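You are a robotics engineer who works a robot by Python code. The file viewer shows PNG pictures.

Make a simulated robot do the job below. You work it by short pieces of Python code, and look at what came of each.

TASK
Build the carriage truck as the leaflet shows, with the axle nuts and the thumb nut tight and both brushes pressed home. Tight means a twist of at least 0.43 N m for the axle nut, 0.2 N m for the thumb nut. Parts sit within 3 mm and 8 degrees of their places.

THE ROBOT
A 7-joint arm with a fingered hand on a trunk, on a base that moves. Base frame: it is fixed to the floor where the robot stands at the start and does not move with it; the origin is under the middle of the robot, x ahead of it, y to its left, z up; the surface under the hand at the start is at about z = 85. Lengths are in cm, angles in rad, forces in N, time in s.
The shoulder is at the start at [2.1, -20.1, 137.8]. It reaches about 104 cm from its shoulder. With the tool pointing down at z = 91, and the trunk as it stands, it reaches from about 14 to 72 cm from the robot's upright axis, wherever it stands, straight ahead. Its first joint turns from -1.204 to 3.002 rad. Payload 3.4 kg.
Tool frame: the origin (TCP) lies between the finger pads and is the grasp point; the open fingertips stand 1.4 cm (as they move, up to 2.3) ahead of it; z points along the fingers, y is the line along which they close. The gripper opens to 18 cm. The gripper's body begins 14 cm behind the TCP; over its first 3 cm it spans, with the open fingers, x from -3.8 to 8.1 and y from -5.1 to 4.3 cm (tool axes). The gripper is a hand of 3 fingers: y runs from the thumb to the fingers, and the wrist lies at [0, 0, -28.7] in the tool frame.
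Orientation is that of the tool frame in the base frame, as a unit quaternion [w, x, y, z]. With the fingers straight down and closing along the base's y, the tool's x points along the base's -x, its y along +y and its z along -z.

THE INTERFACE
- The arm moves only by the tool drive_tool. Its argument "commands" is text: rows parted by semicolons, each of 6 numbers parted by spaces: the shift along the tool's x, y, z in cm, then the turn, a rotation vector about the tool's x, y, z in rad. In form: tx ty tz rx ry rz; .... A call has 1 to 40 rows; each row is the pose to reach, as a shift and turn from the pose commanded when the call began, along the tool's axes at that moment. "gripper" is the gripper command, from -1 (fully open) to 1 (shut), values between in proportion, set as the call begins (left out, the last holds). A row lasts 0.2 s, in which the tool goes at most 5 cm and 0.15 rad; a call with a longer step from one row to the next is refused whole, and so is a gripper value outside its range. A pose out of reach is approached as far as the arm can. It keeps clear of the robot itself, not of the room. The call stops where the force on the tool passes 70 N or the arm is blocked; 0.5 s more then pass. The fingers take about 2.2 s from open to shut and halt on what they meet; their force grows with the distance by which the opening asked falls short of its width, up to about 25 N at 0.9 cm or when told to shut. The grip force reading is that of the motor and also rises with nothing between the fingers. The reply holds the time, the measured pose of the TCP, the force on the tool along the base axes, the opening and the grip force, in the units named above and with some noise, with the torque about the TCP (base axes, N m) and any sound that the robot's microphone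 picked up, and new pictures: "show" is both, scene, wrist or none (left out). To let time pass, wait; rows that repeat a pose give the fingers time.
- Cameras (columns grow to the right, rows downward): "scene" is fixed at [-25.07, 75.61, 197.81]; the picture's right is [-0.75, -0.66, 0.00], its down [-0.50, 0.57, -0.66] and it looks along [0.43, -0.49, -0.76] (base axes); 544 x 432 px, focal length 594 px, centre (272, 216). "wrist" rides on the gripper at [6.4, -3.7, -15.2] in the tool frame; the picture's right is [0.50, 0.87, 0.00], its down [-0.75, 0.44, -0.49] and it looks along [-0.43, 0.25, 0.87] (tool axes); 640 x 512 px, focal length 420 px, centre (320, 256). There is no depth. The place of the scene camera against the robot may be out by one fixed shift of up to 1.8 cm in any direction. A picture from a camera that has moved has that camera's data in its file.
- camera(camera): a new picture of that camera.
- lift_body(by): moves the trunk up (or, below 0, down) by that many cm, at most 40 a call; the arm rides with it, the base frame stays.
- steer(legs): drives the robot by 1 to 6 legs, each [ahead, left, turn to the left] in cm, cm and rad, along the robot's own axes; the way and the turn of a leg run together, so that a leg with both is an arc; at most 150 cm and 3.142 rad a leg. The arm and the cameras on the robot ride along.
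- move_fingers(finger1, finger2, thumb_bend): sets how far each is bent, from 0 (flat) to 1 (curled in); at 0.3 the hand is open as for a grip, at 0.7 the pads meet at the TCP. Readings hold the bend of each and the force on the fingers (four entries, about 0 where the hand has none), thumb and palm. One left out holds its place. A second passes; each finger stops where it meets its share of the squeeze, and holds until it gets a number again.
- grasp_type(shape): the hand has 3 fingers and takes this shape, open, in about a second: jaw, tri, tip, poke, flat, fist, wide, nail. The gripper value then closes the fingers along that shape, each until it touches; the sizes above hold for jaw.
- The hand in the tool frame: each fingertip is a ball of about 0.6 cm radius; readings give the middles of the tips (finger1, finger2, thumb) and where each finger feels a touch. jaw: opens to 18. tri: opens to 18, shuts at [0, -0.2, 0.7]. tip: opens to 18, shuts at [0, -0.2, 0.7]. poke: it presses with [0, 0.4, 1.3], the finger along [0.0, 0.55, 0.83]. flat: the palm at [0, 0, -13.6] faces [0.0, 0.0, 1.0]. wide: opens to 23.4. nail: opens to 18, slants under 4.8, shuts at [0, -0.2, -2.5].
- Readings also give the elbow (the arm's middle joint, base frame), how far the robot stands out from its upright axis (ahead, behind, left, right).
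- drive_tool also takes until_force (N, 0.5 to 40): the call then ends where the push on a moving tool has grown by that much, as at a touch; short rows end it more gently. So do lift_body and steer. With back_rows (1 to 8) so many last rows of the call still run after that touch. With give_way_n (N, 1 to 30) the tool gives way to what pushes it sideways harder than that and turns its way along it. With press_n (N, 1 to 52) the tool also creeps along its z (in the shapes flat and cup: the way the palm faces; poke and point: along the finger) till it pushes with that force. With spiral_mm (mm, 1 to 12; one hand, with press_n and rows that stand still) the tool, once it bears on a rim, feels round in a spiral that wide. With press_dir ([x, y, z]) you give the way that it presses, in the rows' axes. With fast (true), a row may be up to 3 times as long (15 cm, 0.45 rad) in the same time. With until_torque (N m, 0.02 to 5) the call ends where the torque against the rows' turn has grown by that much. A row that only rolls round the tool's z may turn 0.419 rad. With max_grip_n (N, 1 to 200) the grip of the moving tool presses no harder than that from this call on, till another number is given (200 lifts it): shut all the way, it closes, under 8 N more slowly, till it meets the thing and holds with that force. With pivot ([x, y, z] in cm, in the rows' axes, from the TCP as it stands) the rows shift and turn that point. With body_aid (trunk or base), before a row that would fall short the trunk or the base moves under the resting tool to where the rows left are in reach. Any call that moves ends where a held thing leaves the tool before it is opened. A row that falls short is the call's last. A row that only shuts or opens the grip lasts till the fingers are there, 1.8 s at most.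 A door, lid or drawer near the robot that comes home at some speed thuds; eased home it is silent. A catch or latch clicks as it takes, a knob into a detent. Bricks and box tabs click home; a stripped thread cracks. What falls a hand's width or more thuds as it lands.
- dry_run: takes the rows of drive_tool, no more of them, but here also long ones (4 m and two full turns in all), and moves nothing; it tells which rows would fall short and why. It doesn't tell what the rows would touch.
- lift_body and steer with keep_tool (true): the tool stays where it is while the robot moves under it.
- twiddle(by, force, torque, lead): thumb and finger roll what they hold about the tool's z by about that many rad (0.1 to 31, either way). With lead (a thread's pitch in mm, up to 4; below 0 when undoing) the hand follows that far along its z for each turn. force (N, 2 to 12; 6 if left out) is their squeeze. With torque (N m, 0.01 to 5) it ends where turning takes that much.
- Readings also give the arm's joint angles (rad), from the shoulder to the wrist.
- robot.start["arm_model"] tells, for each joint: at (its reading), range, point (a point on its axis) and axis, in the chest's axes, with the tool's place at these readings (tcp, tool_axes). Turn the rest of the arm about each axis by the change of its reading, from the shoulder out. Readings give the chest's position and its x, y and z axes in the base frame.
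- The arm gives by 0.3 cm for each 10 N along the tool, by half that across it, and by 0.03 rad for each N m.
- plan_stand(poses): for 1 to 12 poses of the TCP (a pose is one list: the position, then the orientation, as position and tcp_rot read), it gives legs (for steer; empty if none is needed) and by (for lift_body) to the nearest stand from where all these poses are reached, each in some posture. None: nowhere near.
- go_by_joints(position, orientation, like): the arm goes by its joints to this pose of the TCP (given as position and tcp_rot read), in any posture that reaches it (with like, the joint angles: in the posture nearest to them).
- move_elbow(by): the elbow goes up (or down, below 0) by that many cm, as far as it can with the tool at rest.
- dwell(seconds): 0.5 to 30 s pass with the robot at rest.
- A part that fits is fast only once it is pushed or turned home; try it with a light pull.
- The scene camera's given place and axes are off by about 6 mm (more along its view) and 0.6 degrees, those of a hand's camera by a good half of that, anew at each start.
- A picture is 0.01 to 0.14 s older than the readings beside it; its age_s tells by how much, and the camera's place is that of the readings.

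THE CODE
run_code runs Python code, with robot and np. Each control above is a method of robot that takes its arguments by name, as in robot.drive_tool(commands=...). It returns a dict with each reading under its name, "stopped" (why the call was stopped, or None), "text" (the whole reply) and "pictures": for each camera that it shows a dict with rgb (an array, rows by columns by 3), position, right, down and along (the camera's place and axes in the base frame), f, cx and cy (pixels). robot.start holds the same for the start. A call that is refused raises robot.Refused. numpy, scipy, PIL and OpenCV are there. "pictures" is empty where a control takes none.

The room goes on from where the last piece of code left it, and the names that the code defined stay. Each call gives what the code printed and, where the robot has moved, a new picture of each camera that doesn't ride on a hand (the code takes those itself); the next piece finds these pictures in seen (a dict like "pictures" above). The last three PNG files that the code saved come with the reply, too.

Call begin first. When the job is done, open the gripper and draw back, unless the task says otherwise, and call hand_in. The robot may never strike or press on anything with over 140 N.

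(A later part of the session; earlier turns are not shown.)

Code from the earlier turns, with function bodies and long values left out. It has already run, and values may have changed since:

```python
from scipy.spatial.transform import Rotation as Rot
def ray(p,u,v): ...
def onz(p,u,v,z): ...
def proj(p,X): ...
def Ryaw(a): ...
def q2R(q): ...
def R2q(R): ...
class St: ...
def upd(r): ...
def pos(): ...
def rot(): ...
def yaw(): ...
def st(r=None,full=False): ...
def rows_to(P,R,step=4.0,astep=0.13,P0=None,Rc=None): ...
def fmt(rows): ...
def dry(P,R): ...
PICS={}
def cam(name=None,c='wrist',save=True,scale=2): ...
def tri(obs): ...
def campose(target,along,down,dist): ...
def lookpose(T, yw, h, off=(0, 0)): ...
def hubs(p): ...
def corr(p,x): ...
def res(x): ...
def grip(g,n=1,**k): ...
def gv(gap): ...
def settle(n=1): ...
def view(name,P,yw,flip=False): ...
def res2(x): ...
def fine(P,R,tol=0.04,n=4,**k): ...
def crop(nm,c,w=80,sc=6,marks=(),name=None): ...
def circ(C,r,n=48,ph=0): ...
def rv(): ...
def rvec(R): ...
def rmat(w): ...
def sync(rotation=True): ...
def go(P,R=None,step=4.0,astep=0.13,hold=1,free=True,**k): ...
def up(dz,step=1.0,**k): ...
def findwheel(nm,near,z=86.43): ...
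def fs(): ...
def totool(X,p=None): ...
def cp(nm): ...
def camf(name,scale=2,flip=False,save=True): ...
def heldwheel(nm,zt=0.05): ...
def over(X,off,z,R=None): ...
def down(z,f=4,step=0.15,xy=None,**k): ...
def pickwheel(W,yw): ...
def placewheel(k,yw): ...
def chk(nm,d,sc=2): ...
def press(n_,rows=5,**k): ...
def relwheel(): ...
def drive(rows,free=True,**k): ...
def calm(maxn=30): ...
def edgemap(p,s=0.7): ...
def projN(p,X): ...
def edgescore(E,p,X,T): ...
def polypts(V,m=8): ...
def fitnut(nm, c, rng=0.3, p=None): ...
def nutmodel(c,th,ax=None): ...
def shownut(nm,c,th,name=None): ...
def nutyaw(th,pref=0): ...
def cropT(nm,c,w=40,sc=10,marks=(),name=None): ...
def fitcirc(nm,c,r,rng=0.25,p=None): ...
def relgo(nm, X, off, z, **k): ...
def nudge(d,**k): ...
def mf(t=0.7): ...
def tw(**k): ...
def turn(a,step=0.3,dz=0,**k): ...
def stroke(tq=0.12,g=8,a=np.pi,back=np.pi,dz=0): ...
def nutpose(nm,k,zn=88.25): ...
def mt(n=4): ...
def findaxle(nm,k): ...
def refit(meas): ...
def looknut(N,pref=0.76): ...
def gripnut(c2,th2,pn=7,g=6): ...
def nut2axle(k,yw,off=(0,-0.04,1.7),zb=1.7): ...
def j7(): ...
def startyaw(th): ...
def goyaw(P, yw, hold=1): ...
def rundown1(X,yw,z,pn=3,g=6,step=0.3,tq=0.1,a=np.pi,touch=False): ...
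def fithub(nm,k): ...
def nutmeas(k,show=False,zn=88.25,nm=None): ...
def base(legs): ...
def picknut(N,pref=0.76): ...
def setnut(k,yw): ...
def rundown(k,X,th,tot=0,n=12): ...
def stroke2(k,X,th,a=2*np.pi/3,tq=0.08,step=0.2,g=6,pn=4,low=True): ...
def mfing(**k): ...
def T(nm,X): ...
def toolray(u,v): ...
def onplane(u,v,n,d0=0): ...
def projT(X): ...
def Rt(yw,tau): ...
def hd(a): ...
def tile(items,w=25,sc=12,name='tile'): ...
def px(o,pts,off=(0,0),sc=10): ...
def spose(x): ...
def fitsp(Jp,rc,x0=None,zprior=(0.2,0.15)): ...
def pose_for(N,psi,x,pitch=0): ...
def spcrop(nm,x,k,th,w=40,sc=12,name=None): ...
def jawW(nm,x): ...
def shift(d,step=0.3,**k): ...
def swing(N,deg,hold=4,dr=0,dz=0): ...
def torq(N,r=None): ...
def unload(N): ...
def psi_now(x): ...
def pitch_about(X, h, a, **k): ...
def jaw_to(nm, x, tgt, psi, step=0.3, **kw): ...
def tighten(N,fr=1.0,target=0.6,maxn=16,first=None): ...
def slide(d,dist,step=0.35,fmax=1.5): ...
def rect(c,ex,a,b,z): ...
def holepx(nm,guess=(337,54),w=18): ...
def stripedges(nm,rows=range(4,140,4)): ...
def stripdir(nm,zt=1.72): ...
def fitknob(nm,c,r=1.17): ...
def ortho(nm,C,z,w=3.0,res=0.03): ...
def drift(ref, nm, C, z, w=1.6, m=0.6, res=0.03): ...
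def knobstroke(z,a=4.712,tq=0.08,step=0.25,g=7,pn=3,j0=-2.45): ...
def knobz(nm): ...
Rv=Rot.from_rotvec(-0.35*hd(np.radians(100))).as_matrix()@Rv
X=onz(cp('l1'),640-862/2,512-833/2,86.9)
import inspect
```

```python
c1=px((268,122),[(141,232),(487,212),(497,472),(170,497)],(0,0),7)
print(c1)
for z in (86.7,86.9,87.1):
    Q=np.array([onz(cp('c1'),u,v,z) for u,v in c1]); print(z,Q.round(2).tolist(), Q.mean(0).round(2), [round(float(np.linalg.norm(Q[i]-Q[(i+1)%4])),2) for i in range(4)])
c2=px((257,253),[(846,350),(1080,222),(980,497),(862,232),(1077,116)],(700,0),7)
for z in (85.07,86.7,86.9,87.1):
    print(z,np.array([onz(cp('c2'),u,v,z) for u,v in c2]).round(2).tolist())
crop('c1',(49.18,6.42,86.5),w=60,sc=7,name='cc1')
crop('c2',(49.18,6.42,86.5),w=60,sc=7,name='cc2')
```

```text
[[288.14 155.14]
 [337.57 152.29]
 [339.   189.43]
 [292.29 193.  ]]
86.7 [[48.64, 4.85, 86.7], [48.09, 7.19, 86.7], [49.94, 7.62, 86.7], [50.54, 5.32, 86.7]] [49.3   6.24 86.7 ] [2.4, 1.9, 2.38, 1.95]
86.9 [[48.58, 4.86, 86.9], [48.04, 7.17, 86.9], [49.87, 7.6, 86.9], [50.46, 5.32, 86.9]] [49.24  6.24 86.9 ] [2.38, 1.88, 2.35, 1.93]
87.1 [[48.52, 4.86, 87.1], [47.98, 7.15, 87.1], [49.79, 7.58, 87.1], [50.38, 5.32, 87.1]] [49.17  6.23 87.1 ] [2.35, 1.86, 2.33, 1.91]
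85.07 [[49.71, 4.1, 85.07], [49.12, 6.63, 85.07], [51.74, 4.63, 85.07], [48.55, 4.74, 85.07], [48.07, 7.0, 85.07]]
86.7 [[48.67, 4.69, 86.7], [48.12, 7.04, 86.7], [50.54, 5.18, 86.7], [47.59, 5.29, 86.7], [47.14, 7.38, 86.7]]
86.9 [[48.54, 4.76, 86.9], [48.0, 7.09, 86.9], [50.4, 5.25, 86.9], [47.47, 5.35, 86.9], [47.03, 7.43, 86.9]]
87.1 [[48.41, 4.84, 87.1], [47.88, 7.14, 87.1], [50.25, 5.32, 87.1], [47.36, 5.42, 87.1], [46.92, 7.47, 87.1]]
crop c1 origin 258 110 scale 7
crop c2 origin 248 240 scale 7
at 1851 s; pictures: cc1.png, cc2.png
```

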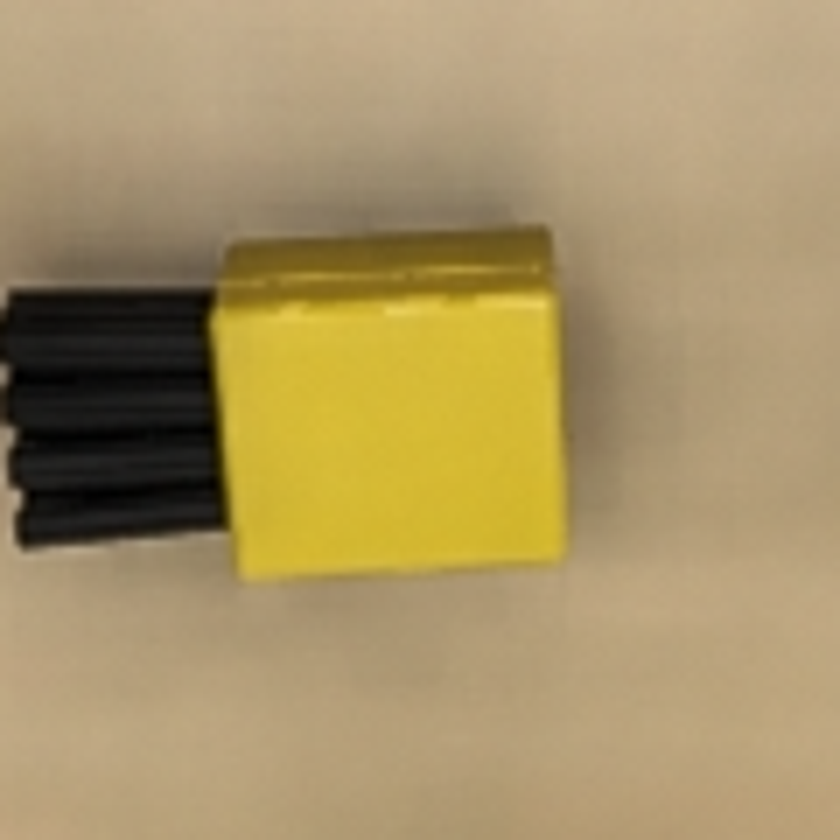

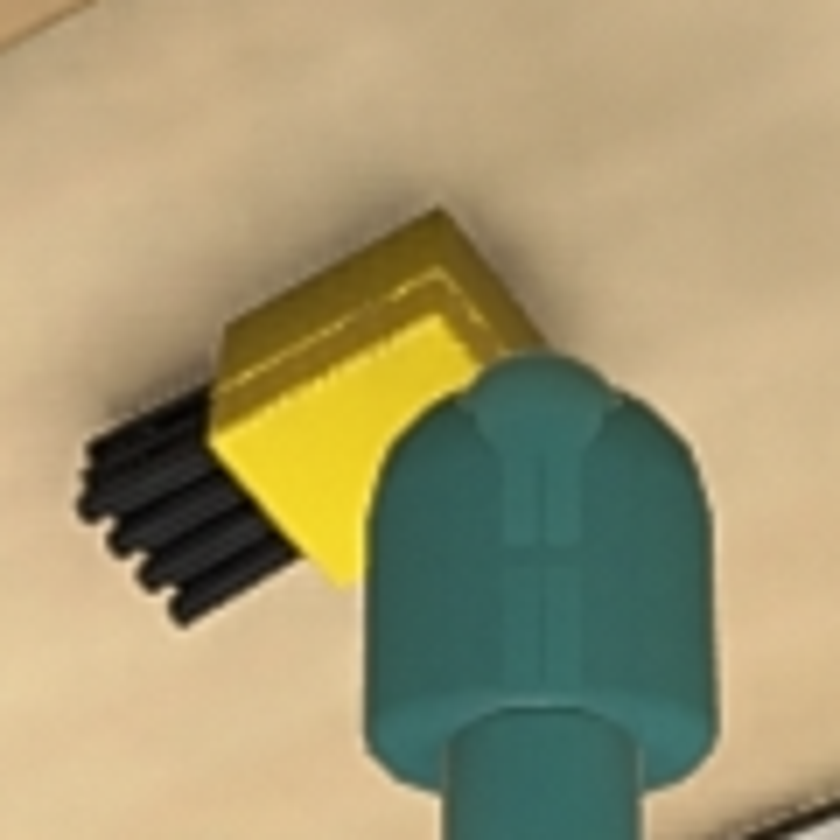

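```python
r=upd(robot.steer(legs=[[5.4,0,0]],keep_tool=True)); calm()
print(r['text'][-900:])
B2=np.array([49.22,6.21,86.87]); yb=np.radians(-77+30)
go([B2[0],B2[1],92.0],yb); settle(3); st(); fs()
camf('c3')
```

```text
calm after 3 [-15.11, 11.81, -0.01] [-14.38, 11.39, 136.94]
time: 1853.1
position: [42.61, 9.85, 91.92]
tcp_rot: [-0.001, 0.421, 0.907, 0.001]
wrist_force: [1.2, -0.6, 0.0]
wrist_torque: [0.01, 0.01, 0.04]
finger_gap: 7.02
finger_force: 0.1
shape: jaw
bend: [0.54, 0.55, 0.54]
finger forces: [0.1, 0.0, 0.0, 0.0, 0.0, 0.0]
fingertips: [[3.59, 2.16, 0.7], [-3.58, 2.15, 0.76], [-0.09, -4.26, 0.66]]
joint angles: [1.147, 0.372, -1.429, 1.621, 1.171, -1.567, 0.51]
elbow: [20.81, -20.17, 122.23]
trunk travel left (down, up): [-47.6, 6.6]
robot x, y, heading: [-15.08, 11.81, -0.01]
stands out: [65.3, 28.2, 26.0, 38.5]
chest position: [-14.42, 11.4, 136.94]
chest axes: [[0.9999, -0.0115, -0.0051], [0.0115, 0.9999, 0.0026], [0.0051, -0.0027, 1.0]]
t 1858.3 p [49.39, 6.23, 92.26] yaw -0.823 z [0.002, -0.001, -1.0] F [-0.2, 0.2, 0.4] T [0.01, -0.02, 0.02] gap 7.02 gf 0.0 stop None
   tips [[3.59, 2.16, 0.7], [-3.58, 2.15, 0.76], [-0.09, -4.26, 0.66]] ff [0.0, 0.0, 0.0, 0.0, 0.0, 0.1] gap 7.02 gf 0.0 {'mean force': [-0.13, 0.1, -0.15]}
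at 1858 s; pictures: scene, c3.png
```

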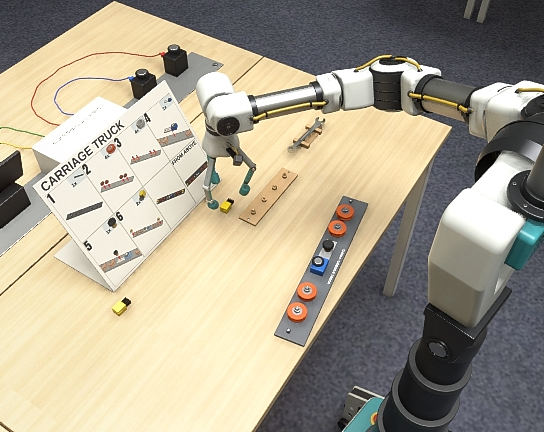

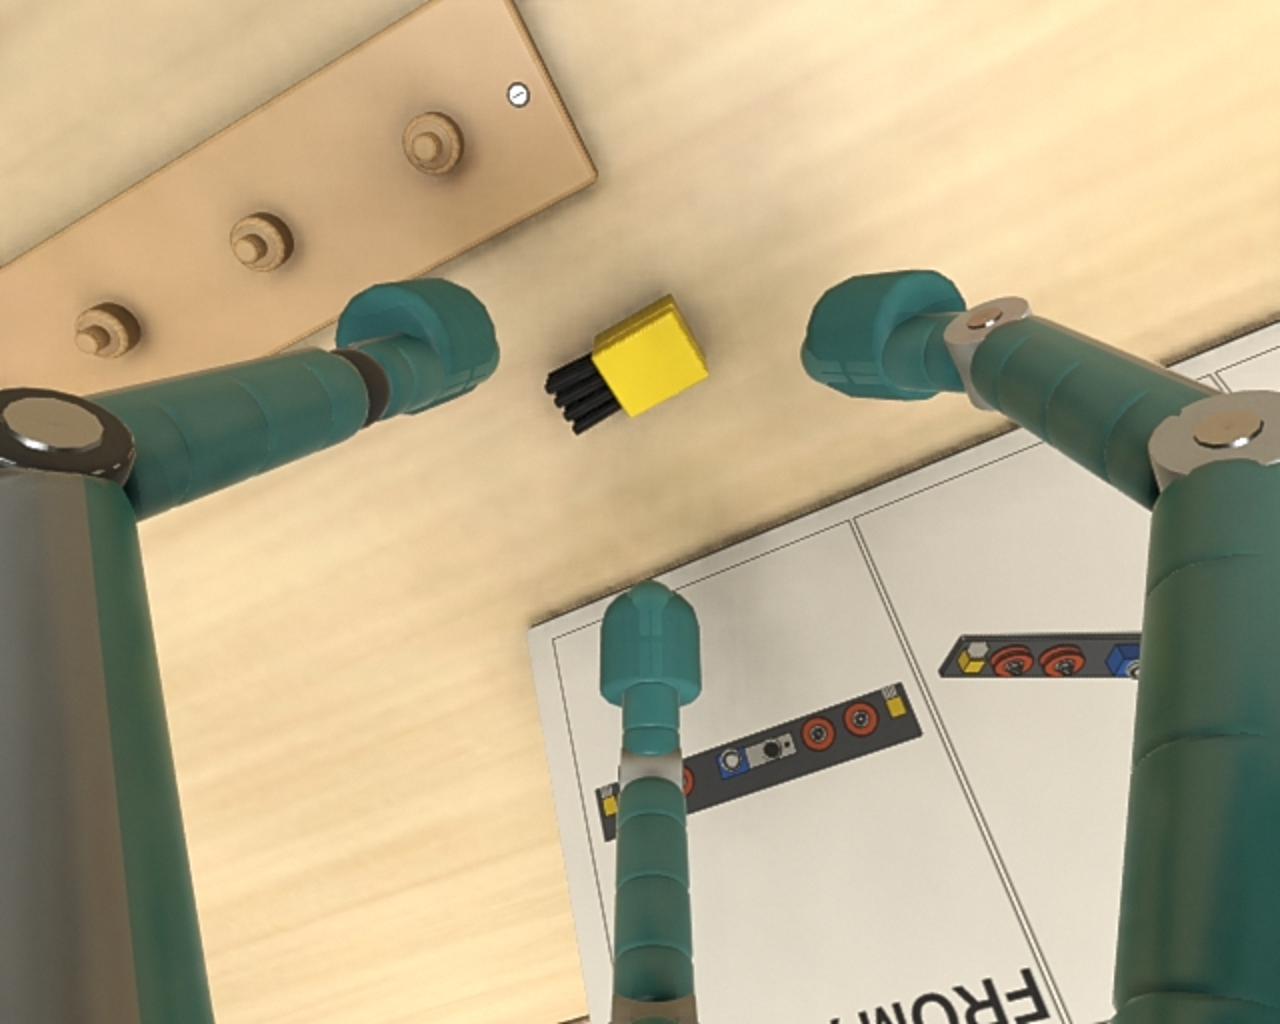

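```python
print('board corner',onz(cp('c3'),597/2,178/2,85.7).round(2), onz(cp('c3'),410/2,277/2,85.7).round(2),'peg',onz(cp('c3'),433/2,143/2,86.5).round(2))
grip(gv(4.2),n=3)
go([B2[0],B2[1],89.3],yb,step=1.0); settle(4); st(); fs()
camf('c4')
def brect(C,ang,z,a=1.19,b=0.95):
    ex=hd(ang)[:2]; ey=np.array([-ex[1],ex[0]])
    return np.array([[*(np.array(C[:2])+sx*a*ex+sy*b*ey),z] for sx,sy in ((1,1),(1,-1),(-1,-1),(-1,1))])
print(hd(0.5))
crop('c4',B2,w=70,sc=7,marks=list(brect(B2,np.radians(-77),86.87))+list(brect(B2,np.radians(-77),85.07)),name='cc4')
```

```text
board corner [44.69  6.33 85.7 ] [45.52  0.96 85.7 ] peg [42.76  3.05 86.5 ]
t 1862.8 p [49.08, 6.2, 89.01] yaw -0.823 z [0.002, -0.001, -1.0] F [0.3, -0.3, -0.8] T [0.0, 0.0, 0.0] gap 4.33 gf 0.2 stop None
   tips [[2.4, 1.45, 0.72], [-2.51, 1.33, 0.72], [0.0, -2.64, 0.74]] ff [0.1, 0.1, 0.0, 0.1, 0.1, 0.1] gap 4.33 gf 0.2 {'mean force': [-0.2, 0.07, 0.04]}
[0.88 0.48 0.  ]
crop c4 origin 256 142 scale 7
at 1863 s; pictures: scene, c4.png, cc4.png
```

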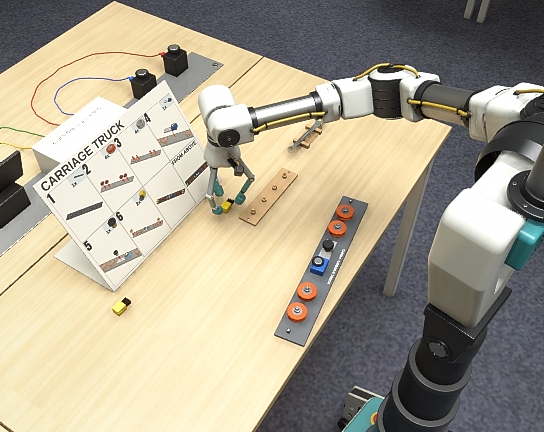

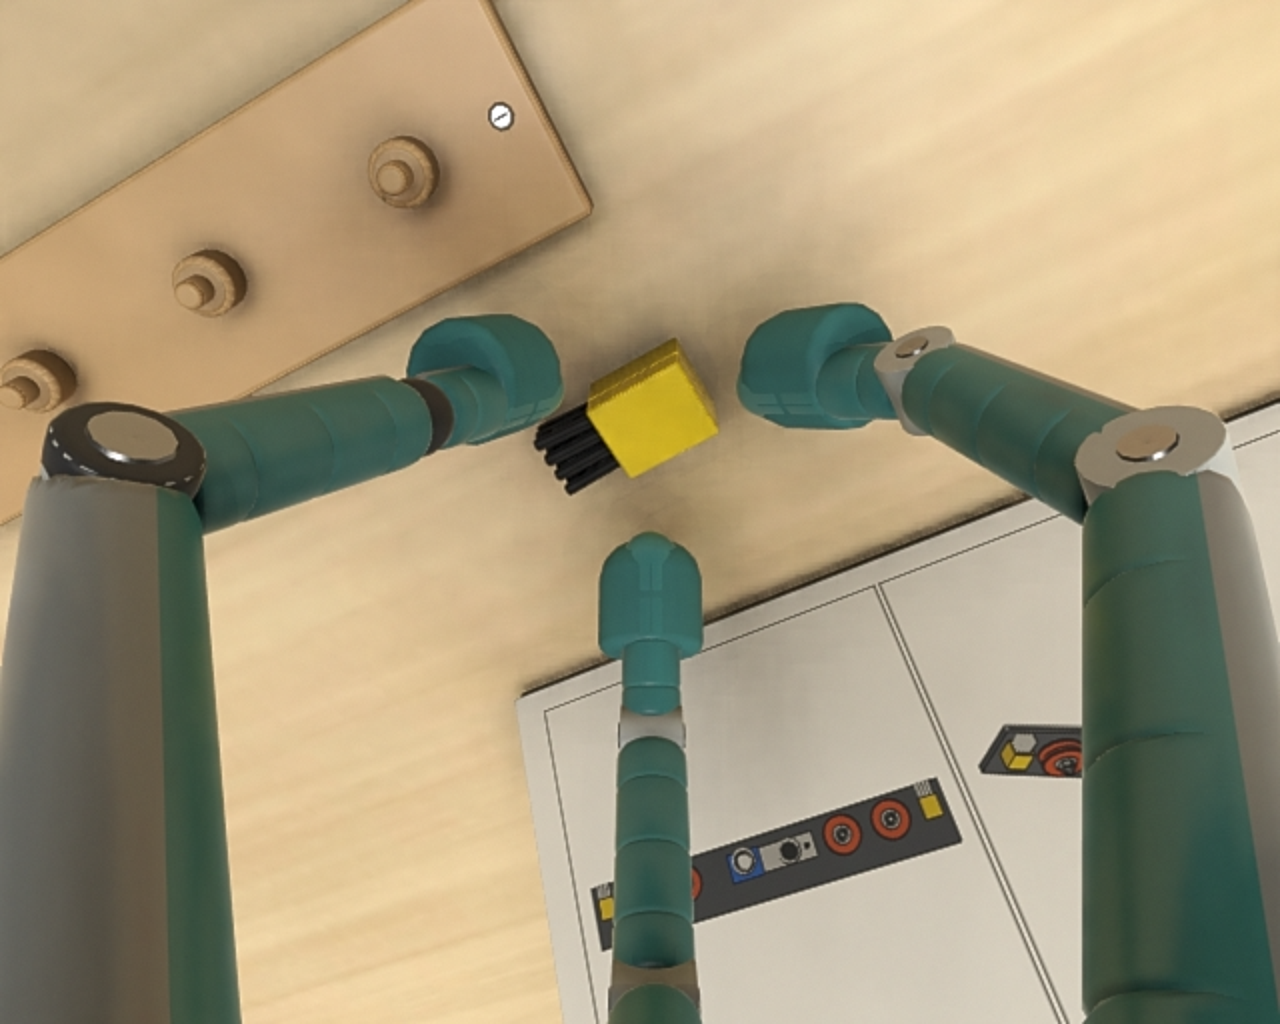

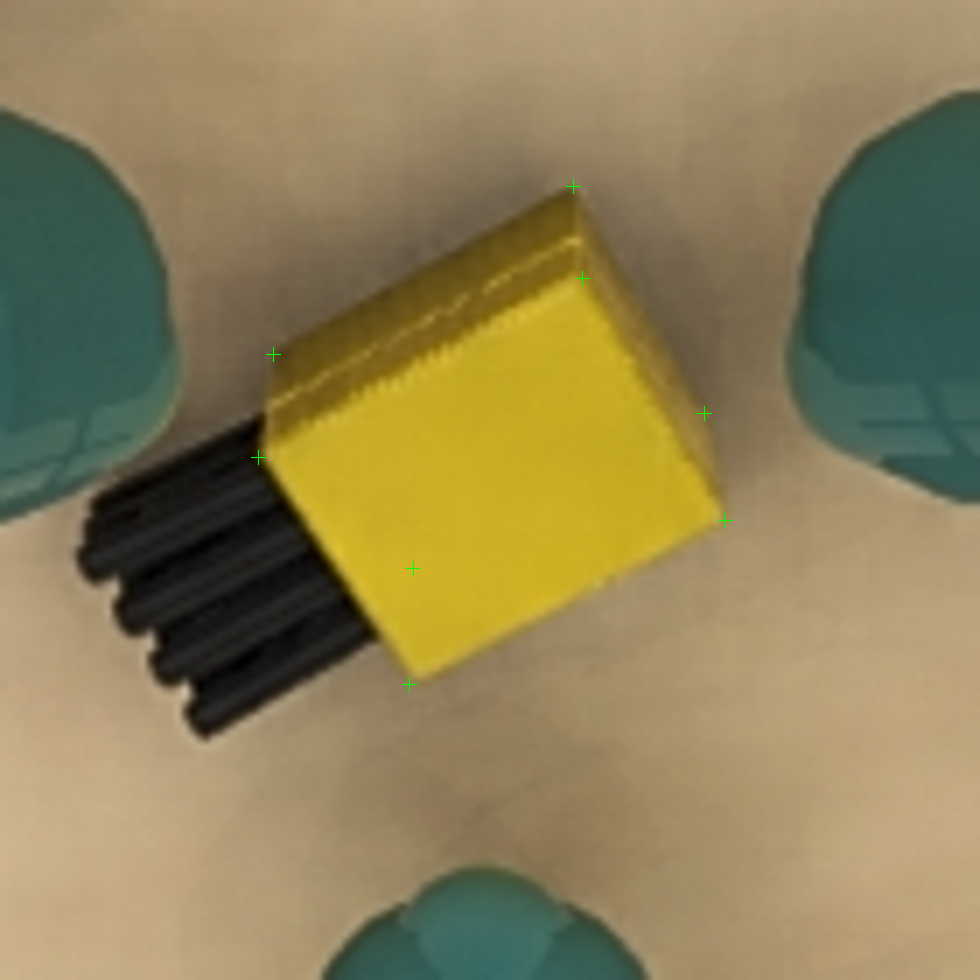

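```python
grip(gv(3.5),n=3); sync()
tg=B2[:2]-0.08*hd(np.radians(-77))[:2]
go([tg[0],tg[1],88.6],yb,step=0.5); settle(4); st()
r=go([tg[0],tg[1],87.17],yb,step=0.3,until_force=3); settle(4); st(); fs()
camf('c5',save=False)
crop('c5',B2,w=70,sc=7,marks=list(brect(B2,np.radians(-77),86.87)),name='cc5')
```

```text
t 1866.8 p [49.19, 6.29, 88.72] yaw -0.823 z [0.002, -0.001, -1.0] F [-0.4, -0.8, -0.5] T [0.0, 0.01, 0.01] gap 3.51 gf 0.1 stop None
t 1870.3 p [49.22, 6.23, 87.28] yaw -0.823 z [0.002, -0.001, -1.0] F [0.2, 0.1, -0.1] T [0.02, -0.03, 0.02] gap 3.51 gf 0.1 stop None
   tips [[2.0, 1.17, 0.8], [-2.06, 1.27, 0.77], [0.01, -2.41, 0.81]] ff [0.0, 0.1, 0.1, 0.1, 0.0, 0.0] gap 3.51 gf 0.1 {'mean force': [0.08, -0.06, -0.17]}
crop c5 origin 255 158 scale 7
at 1870 s; pictures: scene, cc5.png
```

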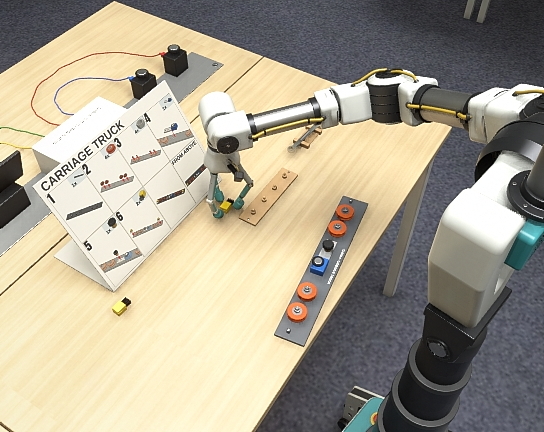

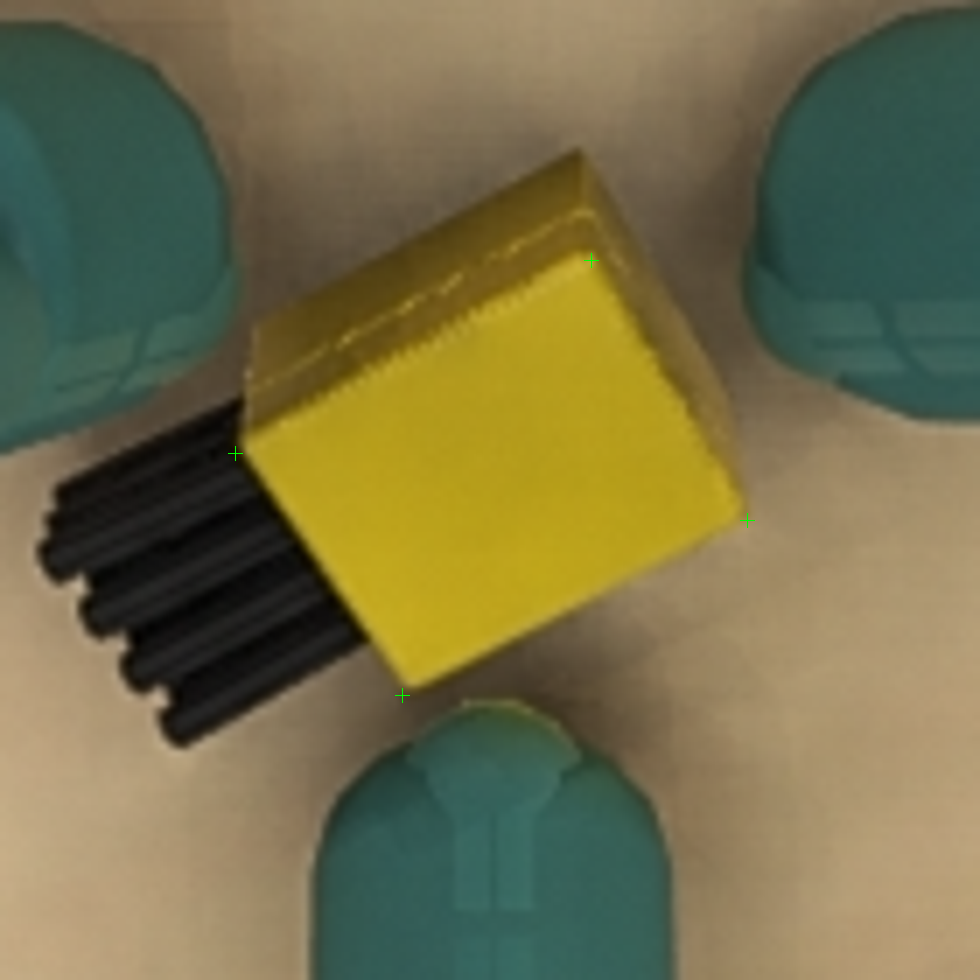

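```python
shift([0,0,-0.08],hold=2); st()
r=grip(1.0,n=6,max_grip_n=6); settle(4); st(); fs()
camf('c6',save=False)
crop('c6',B2,w=70,sc=7,marks=list(brect(B2,np.radians(-77),86.87)),name='cc6')
print(r['text'][-700:])
```

```text
t 1870.9 p [49.22, 6.34, 87.13] yaw -0.823 z [0.001, -0.003, -1.0] F [0.8, 1.1, -0.2] T [-0.01, 0.02, -0.03] gap 3.51 gf 0.0 stop None
t 1874.9 p [49.21, 6.34, 87.13] yaw -0.823 z [0.002, -0.001, -1.0] F [-0.4, 0.4, 0.1] T [-0.02, 0.02, -0.03] gap 2.32 gf 3.7 stop None
   tips [[1.23, 0.73, 0.67], [-1.48, 0.76, 0.74], [0.01, -1.63, 0.59]] ff [2.3, 3.9, 0.1, 0.0, 3.7, 0.0] gap 2.32 gf 3.7 {'mean force': [-0.1, -0.18, -0.03], 'touch': [[0.81, 0.5, 0.71], [-1.34, 0.45, 0.66], [-0.21, -1.31, 0.61]]}
crop c6 origin 252 159 scale 7
t_torque: [-0.06, 0.02, 0.01]
finger_gap: 2.13
finger_force: 6.2
shape: jaw
bend: [0.67, 0.66, 0.65]
finger forces: [4.0, 5.2, 0.1, 0.1, 5.0, 0.0]
fingertips: [[1.23, 0.73, 0.67], [-1.48, 0.83, 0.73], [0.0, -1.51, 0.77]]
touch: [[0.81, 0.53, 0.71], [-1.18, 0.49, 0.72], [-0.26, -1.29, 0.67]]
joint angles: [1.131, 0.302, -1.435, 1.297, 1.159, -1.457, 0.23]
elbow: [21.06, -16.93, 121.49]
joints allow a turn about the tool's z of: [3.491, -3.142]
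trunk travel left (down, up): [-47.6, 6.6]
robot x, y, heading: [-15.11, 11.81, -0.01]
stands out: [70.9, 28.2, 26.0, 36.5]
chest position: [-14.3, 11.45, 136.95]
chest axes: [[0.9999, -0.0115, -0.0058], [0.0115, 0.9999, 0.0027], [0.0058, -0.0028, 1.0]]
at 1875 s; pictures: scene, cc6.png
```

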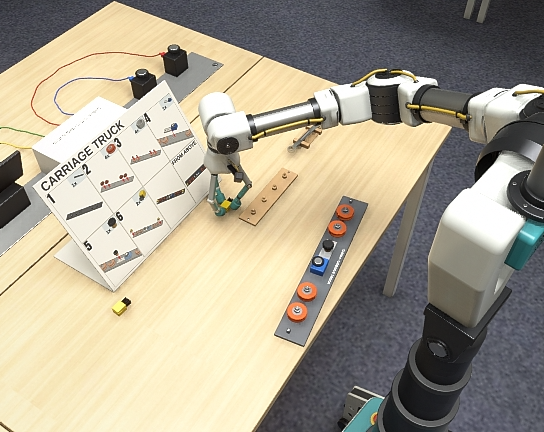

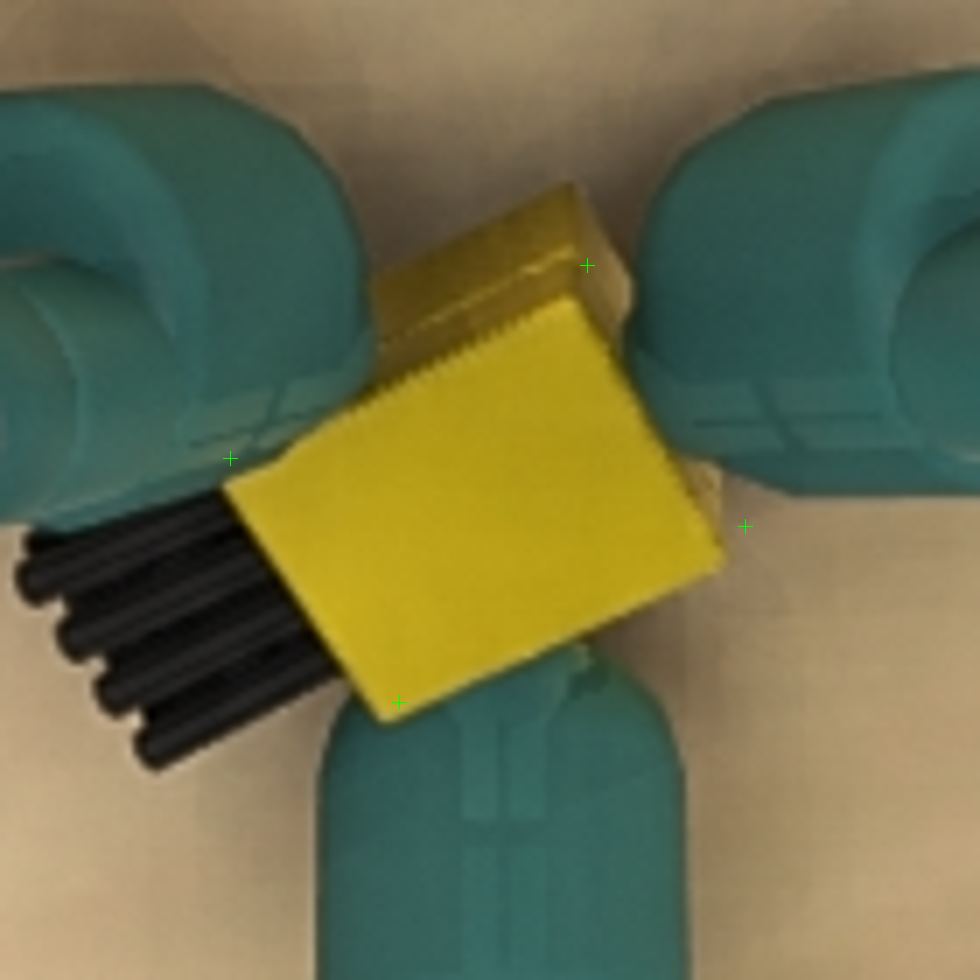

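```python
r=grip(1.0,n=4,max_grip_n=7); settle(4); st(); fs()
up(1.2,0.3); settle(3); st(); fs()
up(3.0,0.6); settle(4); st(); fs()
camf('c7',save=False)
crop('c7',(326,232),w=70,sc=7,name='cc7')
```

```text
t 1877.8 p [49.21, 6.33, 87.13] yaw -0.823 z [0.002, -0.001, -1.0] F [0.9, 0.2, -0.1] T [0.04, 0.0, 0.0] gap 2.07 gf 4.6 stop None
   tips [[1.31, 0.65, 0.66], [-1.48, 0.76, 0.74], [0.03, -1.64, 0.69]] ff [2.1, 4.5, 0.0, 0.1, 4.8, 0.1] gap 2.07 gf 4.6 {'mean force': [0.1, -0.06, 0.18], 'touch': [[0.8, 0.57, 0.7], [-1.29, 0.36, 0.71], [-0.21, -1.3, 0.75]]}
t 1880.8 p [49.21, 6.35, 88.29] yaw -0.823 z [0.002, -0.001, -1.0] F [-0.3, -0.1, 0.8] T [0.0, -0.02, -0.02] gap 2.07 gf 4.8 stop None
   tips [[1.31, 0.65, 0.66], [-1.48, 0.76, 0.74], [0.03, -1.64, 0.69]] ff [2.1, 4.6, 0.0, 0.0, 4.6, 0.0] gap 2.07 gf 4.8 {'mean force': [0.01, 0.12, -0.09], 'touch': [[0.77, 0.52, 0.66], [-1.29, 0.36, 0.72], [-0.17, -1.31, 0.71]]}
t 1884.1 p [49.14, 6.27, 91.3] yaw -0.823 z [0.002, -0.001, -1.0] F [-0.2, -0.3, -0.1] T [-0.03, -0.03, -0.01] gap 2.11 gf 5.3 stop None
   tips [[1.22, 0.68, 0.7], [-1.54, 0.73, 0.69], [0.03, -1.64, 0.69]] ff [2.3, 5.3, 0.0, 0.0, 5.2, 0.1] gap 2.11 gf 5.3 {'mean force': [-0.11, -0.12, -0.14], 'touch': [[0.81, 0.54, 0.66], [-1.26, 0.35, 0.68], [-0.2, -1.31, 0.64]]}
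crop c7 origin 256 162 scale 7
at 1884 s; pictures: scene, cc7.png
```

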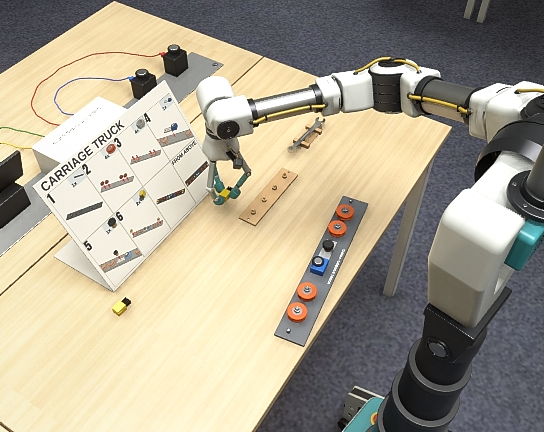

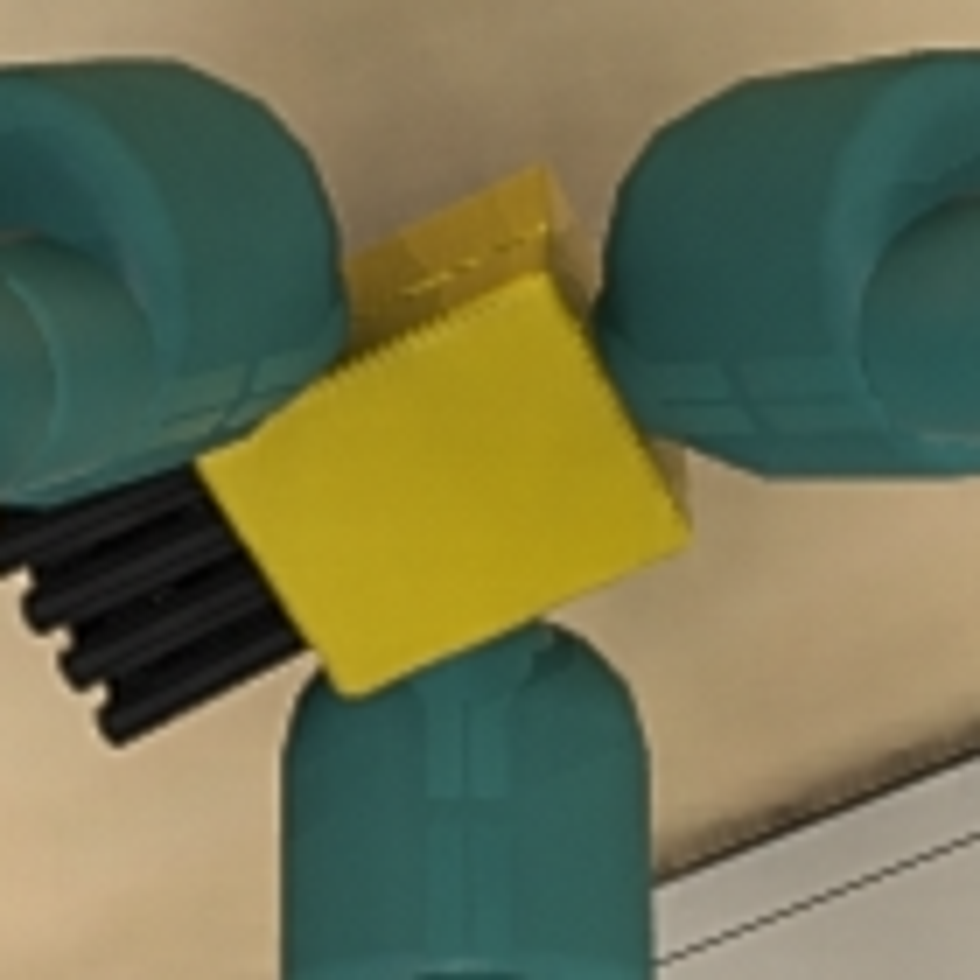

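```python
from scipy.optimize import least_squares
from scipy.spatial.transform import Rotation as Rr
def boxpts(a=1.18,b=0.94,h=1.8):
    # x along bristles, y left of it, z up ; origin top centre
    return {'FR':[a,-b,0],'BR':[-a,-b,0],'BL':[-a,b,0],'FL':[a,b,0],'FRb':[a,-b,-h],'BRb':[-a,-b,-h],'BLb':[-a,b,-h],'FLb':[a,b,-h]}
def fitbox(nm,obs,x0,zprior=None,tilt=True,wz=20,wt=0):
    P=boxpts(); p=cp(nm)
    def res(x):
        R=(Rr.from_rotvec([x[4],x[5],0])*Rr.from_rotvec([0,0,x[3]])).as_matrix() if tilt else Rr.from_rotvec([0,0,x[3]]).as_matrix()
        o=[]
        for k,uv in obs.items(): o+=list(np.array(proj(p,x[:3]+R@np.array(P[k]))[:2])-uv)
        if zprior is not None: o.append(wz*(x[2]-zprior))
        o+= [(1e-3+wt)*x[4],(1e-3+wt)*x[5]]
        return np.array(o)
    s=least_squares(res,np.array(list(x0)+[0,0],float))
    print(nm,'C',s.x[:3].round(3),'hdg',np.degrees(s.x[3]).round(1),'tilt deg',np.degrees(s.x[4:]).round(1),'rms',np.sqrt(np.mean(s.fun**2)).round(2))
    return s.x
def O(o,d,sc=7): return {k:np.array([o[0]+(u+0.5)/sc-0.5,o[1]+(v+0.5)/sc-0.5]) if False else np.array([o[0]+u/sc,o[1]+v/sc]) for k,(u,v) in d.items()}
ob4=O((256,142),{'FR':(262,455),'BR':(584,277),'BL':(724,517),'FL':(415,682),'FRb':(273,354),'BRb':(574,186),'BLb':(703,413)})
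x4=fitbox('c4',ob4,[49.2,6.2,86.87,-1.34],86.87)
ob7=O((256,162),{'FR':(195,460),'BR':(541,268),'BL':(692,535),'FL':(350,703),'BRb':(543,165),'BLb':(683,447)})
x7=fitbox('c7',ob7,[49.2,6.2,91.0,-1.34],91.3-0.26)
x7b=fitbox('c7',ob7,[49.2,6.2,91.0,-1.34],91.3-0.26,tilt=False)
print(T('c7',x7[:3]),T('c7',x7b[:3]))
```

```text
c4 C [49.2   6.23 86.87] hdg -77.0 tilt deg [-0.6 -0.3] rms 0.16
c7 C [49.26  5.94 91.04] hdg -77.9 tilt deg [ 0.1 -5.5] rms 0.95
c7 C [49.31  5.94 91.04] hdg -79.2 tilt deg [0. 0.] rms 1.45
[-0.29 -0.09  0.23] [-0.32 -0.06  0.23]
at 1884 s; pictures: none, as the robot has not moved
```

```python
x7=fitbox('c7',ob7,[49.2,6.2,91.0,-1.34],None)
def boxw(x):
    R=(Rr.from_rotvec([x[4],x[5],0])*Rr.from_rotvec([0,0,x[3]])).as_matrix()
    return {k:x[:3]+R@np.array(v) for k,v in boxpts().items()}
print(T('c7',x7[:3]))
crop('c7',(320,226),w=45,sc=12,marks=list(boxw(x7).values()),name='cc7')
crop('c6',(320,226),w=45,sc=12,name='cc6')
```

```text
c7 C [49.27  5.94 91.03] hdg -77.9 tilt deg [ 0.1 -5.5] rms 0.98
[-0.3  -0.09  0.25]
crop c7 origin 275 181 scale 12
crop c6 origin 275 181 scale 12
at 1884 s; pictures: cc7.png, cc6.png
```

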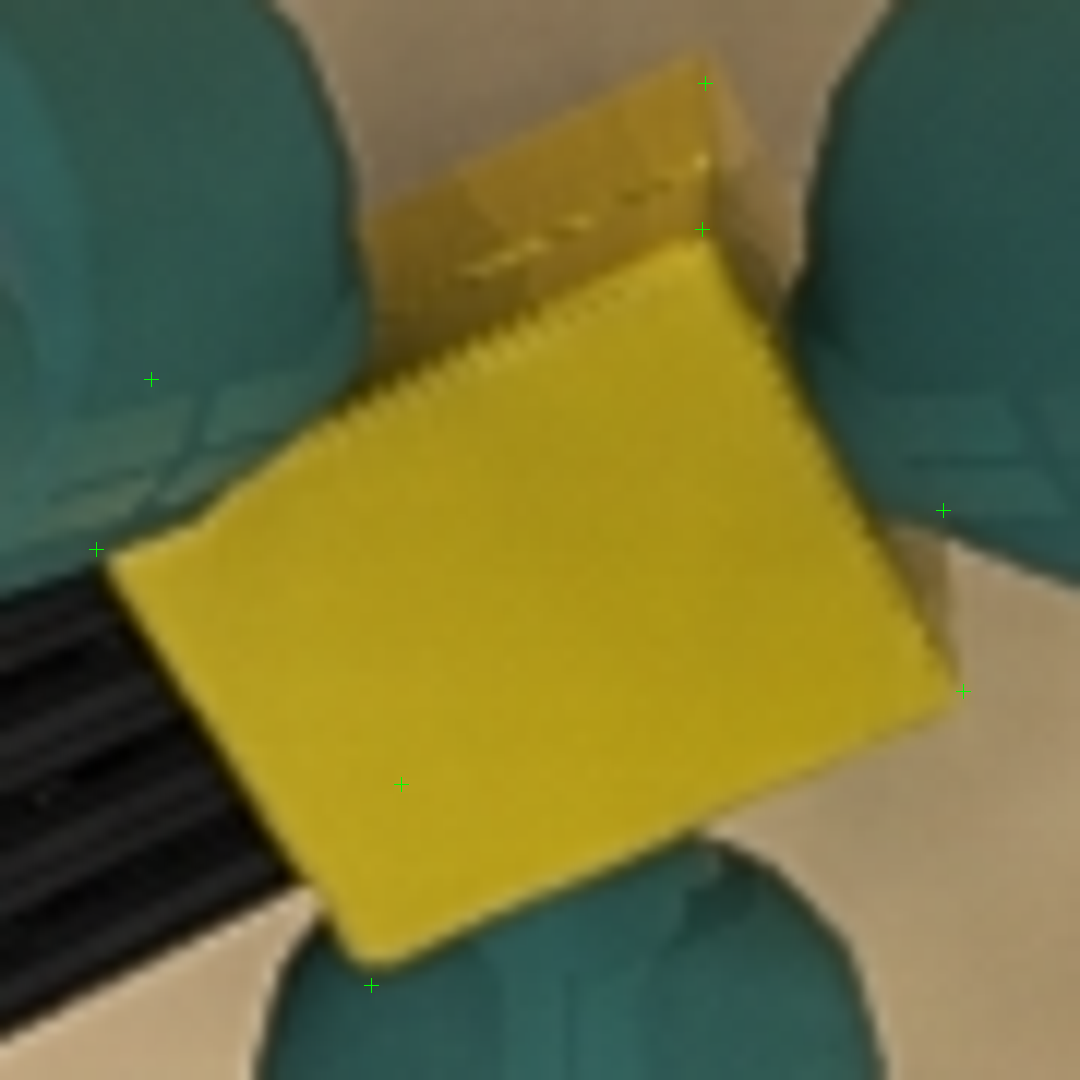

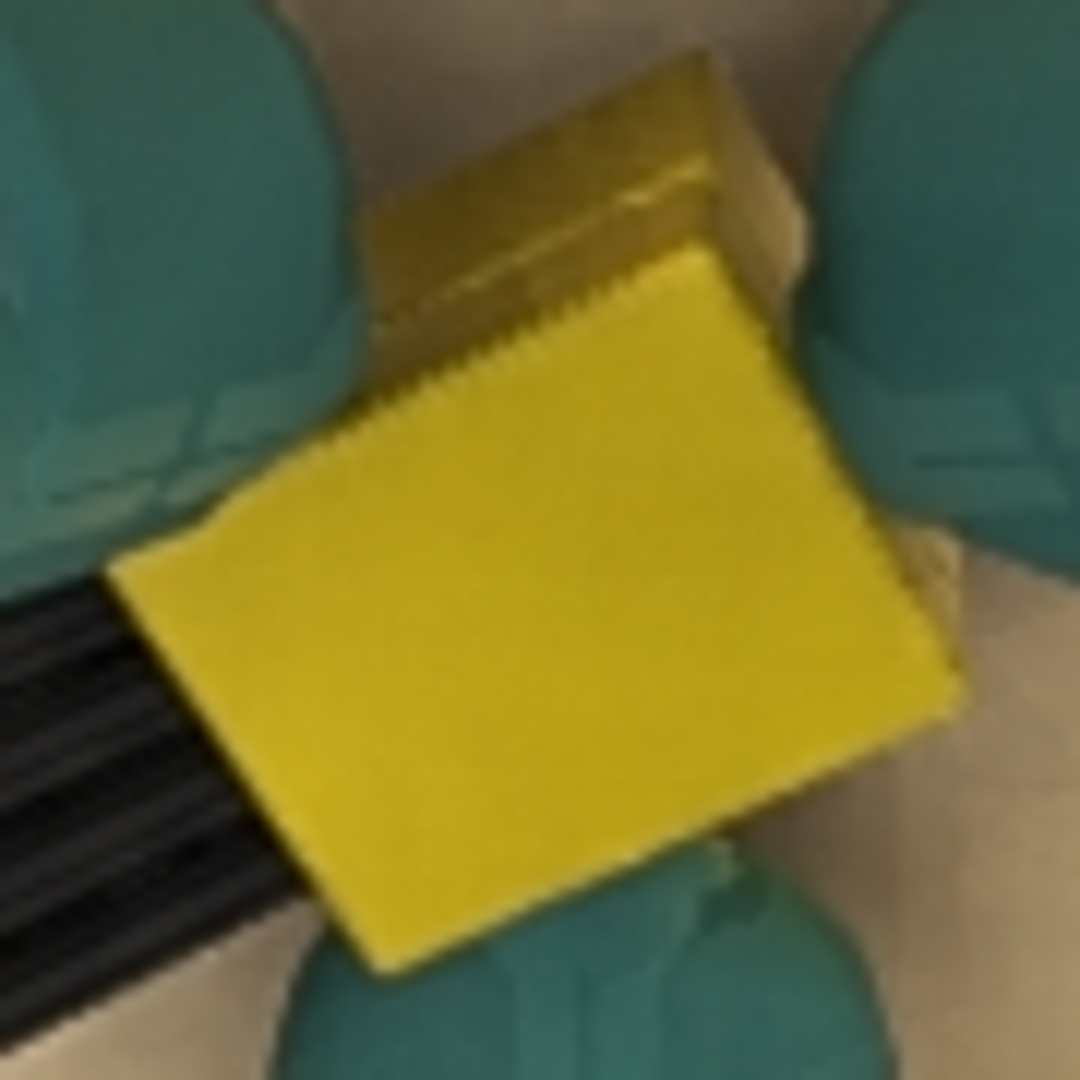

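```python
ob7=O((275,181),{'FR':(102,560),'BR':(706,234),'BL':(965,697),'FL':(374,980),'BRb':(706,50)},12)
x7=fitbox('c7',ob7,[49.2,6.2,91.0,-1.34],None); print(T('c7',x7[:3]))
x7=fitbox('c7',ob7,[49.2,6.2,91.0,-1.34],91.04); print(T('c7',x7[:3]))
x7=fitbox('c7',ob7,[49.2,6.2,91.0,-1.34],91.04,tilt=False); print(T('c7',x7[:3]))
print(PICS['c7'].keys() if isinstance(PICS['c7'],dict) else type(PICS['c7']))
```

```text
c7 C [49.22  5.97 91.17] hdg -77.8 tilt deg [ 1.  -1.1] rms 0.32
[-0.24 -0.11  0.1 ]
c7 C [49.27  5.95 91.05] hdg -77.8 tilt deg [ 1.  -1.1] rms 0.36
[-0.29 -0.08  0.22]
c7 C [49.28  5.96 91.05] hdg -78.3 tilt deg [0. 0.] rms 0.43
[-0.29 -0.07  0.22]
dict_keys(['position', 'right', 'down', 'along', 'f', 'cx', 'cy', 'age_s', 'rgb', 'tcp', 'R', 'eR', 'eP'])
at 1884 s; pictures: none, as the robot has not moved
```

```python
BT=np.array([-0.28,-0.08,0.2]); dyb=np.radians(30.9)
yp=np.radians(17.5)+dyb
SR=np.array([26.58,-16.13,86.77])
up(4,1.0)
P1=SR[:2]+2.0*hd(yp+np.radians(30))[:2]
print(dry([P1[0],P1[1],95],Ryaw(yp)))
go([P1[0],P1[1],95.3],yp,step=2.0,astep=0.1); settle(4); st(); fs(); print(j7())
sync(); go([P1[0],P1[1],91.5],yp,step=0.8); settle(6); st()
camf('c8')
crop('c8',SR,w=60,sc=8,marks=[SR],name='cc8')
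```

```text
every row is in reach
fingertips at the last pose, as now bent (base frame): [[25.6, -14.7, 94.3], [27.3, -12.6, 94.3], [28.1, -15.3, 94.3]]
{'stopped': None, 'text': 'every row is in reach\nfingertips at the last pose, as now bent (base frame): [[25.6, -14.7, 94.3], [27.3, -12.6, 94.3], [28.1, -15.3, 94.3]]', 'every row is in reach': '', 'fingertips at the last pose, as now bent (base frame)': [[25.6, -14.7, 94.3], [27.3, -12.6, 94.3], [28.1, -15.3, 94.3]], 'pictures': {}}
t 1891.3 p [27.06, -14.14, 95.37] yaw 0.849 z [-0.002, 0.005, -1.0] F [0.4, 0.6, -0.7] T [-0.02, 0.01, -0.01] gap 2.14 gf 5.3 stop None
   tips [[1.22, 0.68, 0.7], [-1.44, 0.85, 0.76], [0.03, -1.64, 0.69]] ff [1.8, 4.8, 0.1, 0.1, 5.2, 0.0] gap 2.14 gf 5.3 {'mean force': [0.06, 0.06, -0.1], 'touch': [[0.74, 0.37, 0.71], [-1.29, 0.45, 0.65], [-0.17, -1.32, 0.7]]}
-1.257
t 1895.7 p [26.96, -14.29, 91.33] yaw 0.847 z [0.001, -0.002, -1.0] F [-0.1, -0.6, 0.2] T [-0.03, 0.0, 0.0] gap 2.24 gf 4.4 stop None
crop c8 origin 263 93 scale 8
at 1896 s; pictures: scene, c8.png, cc8.png
```

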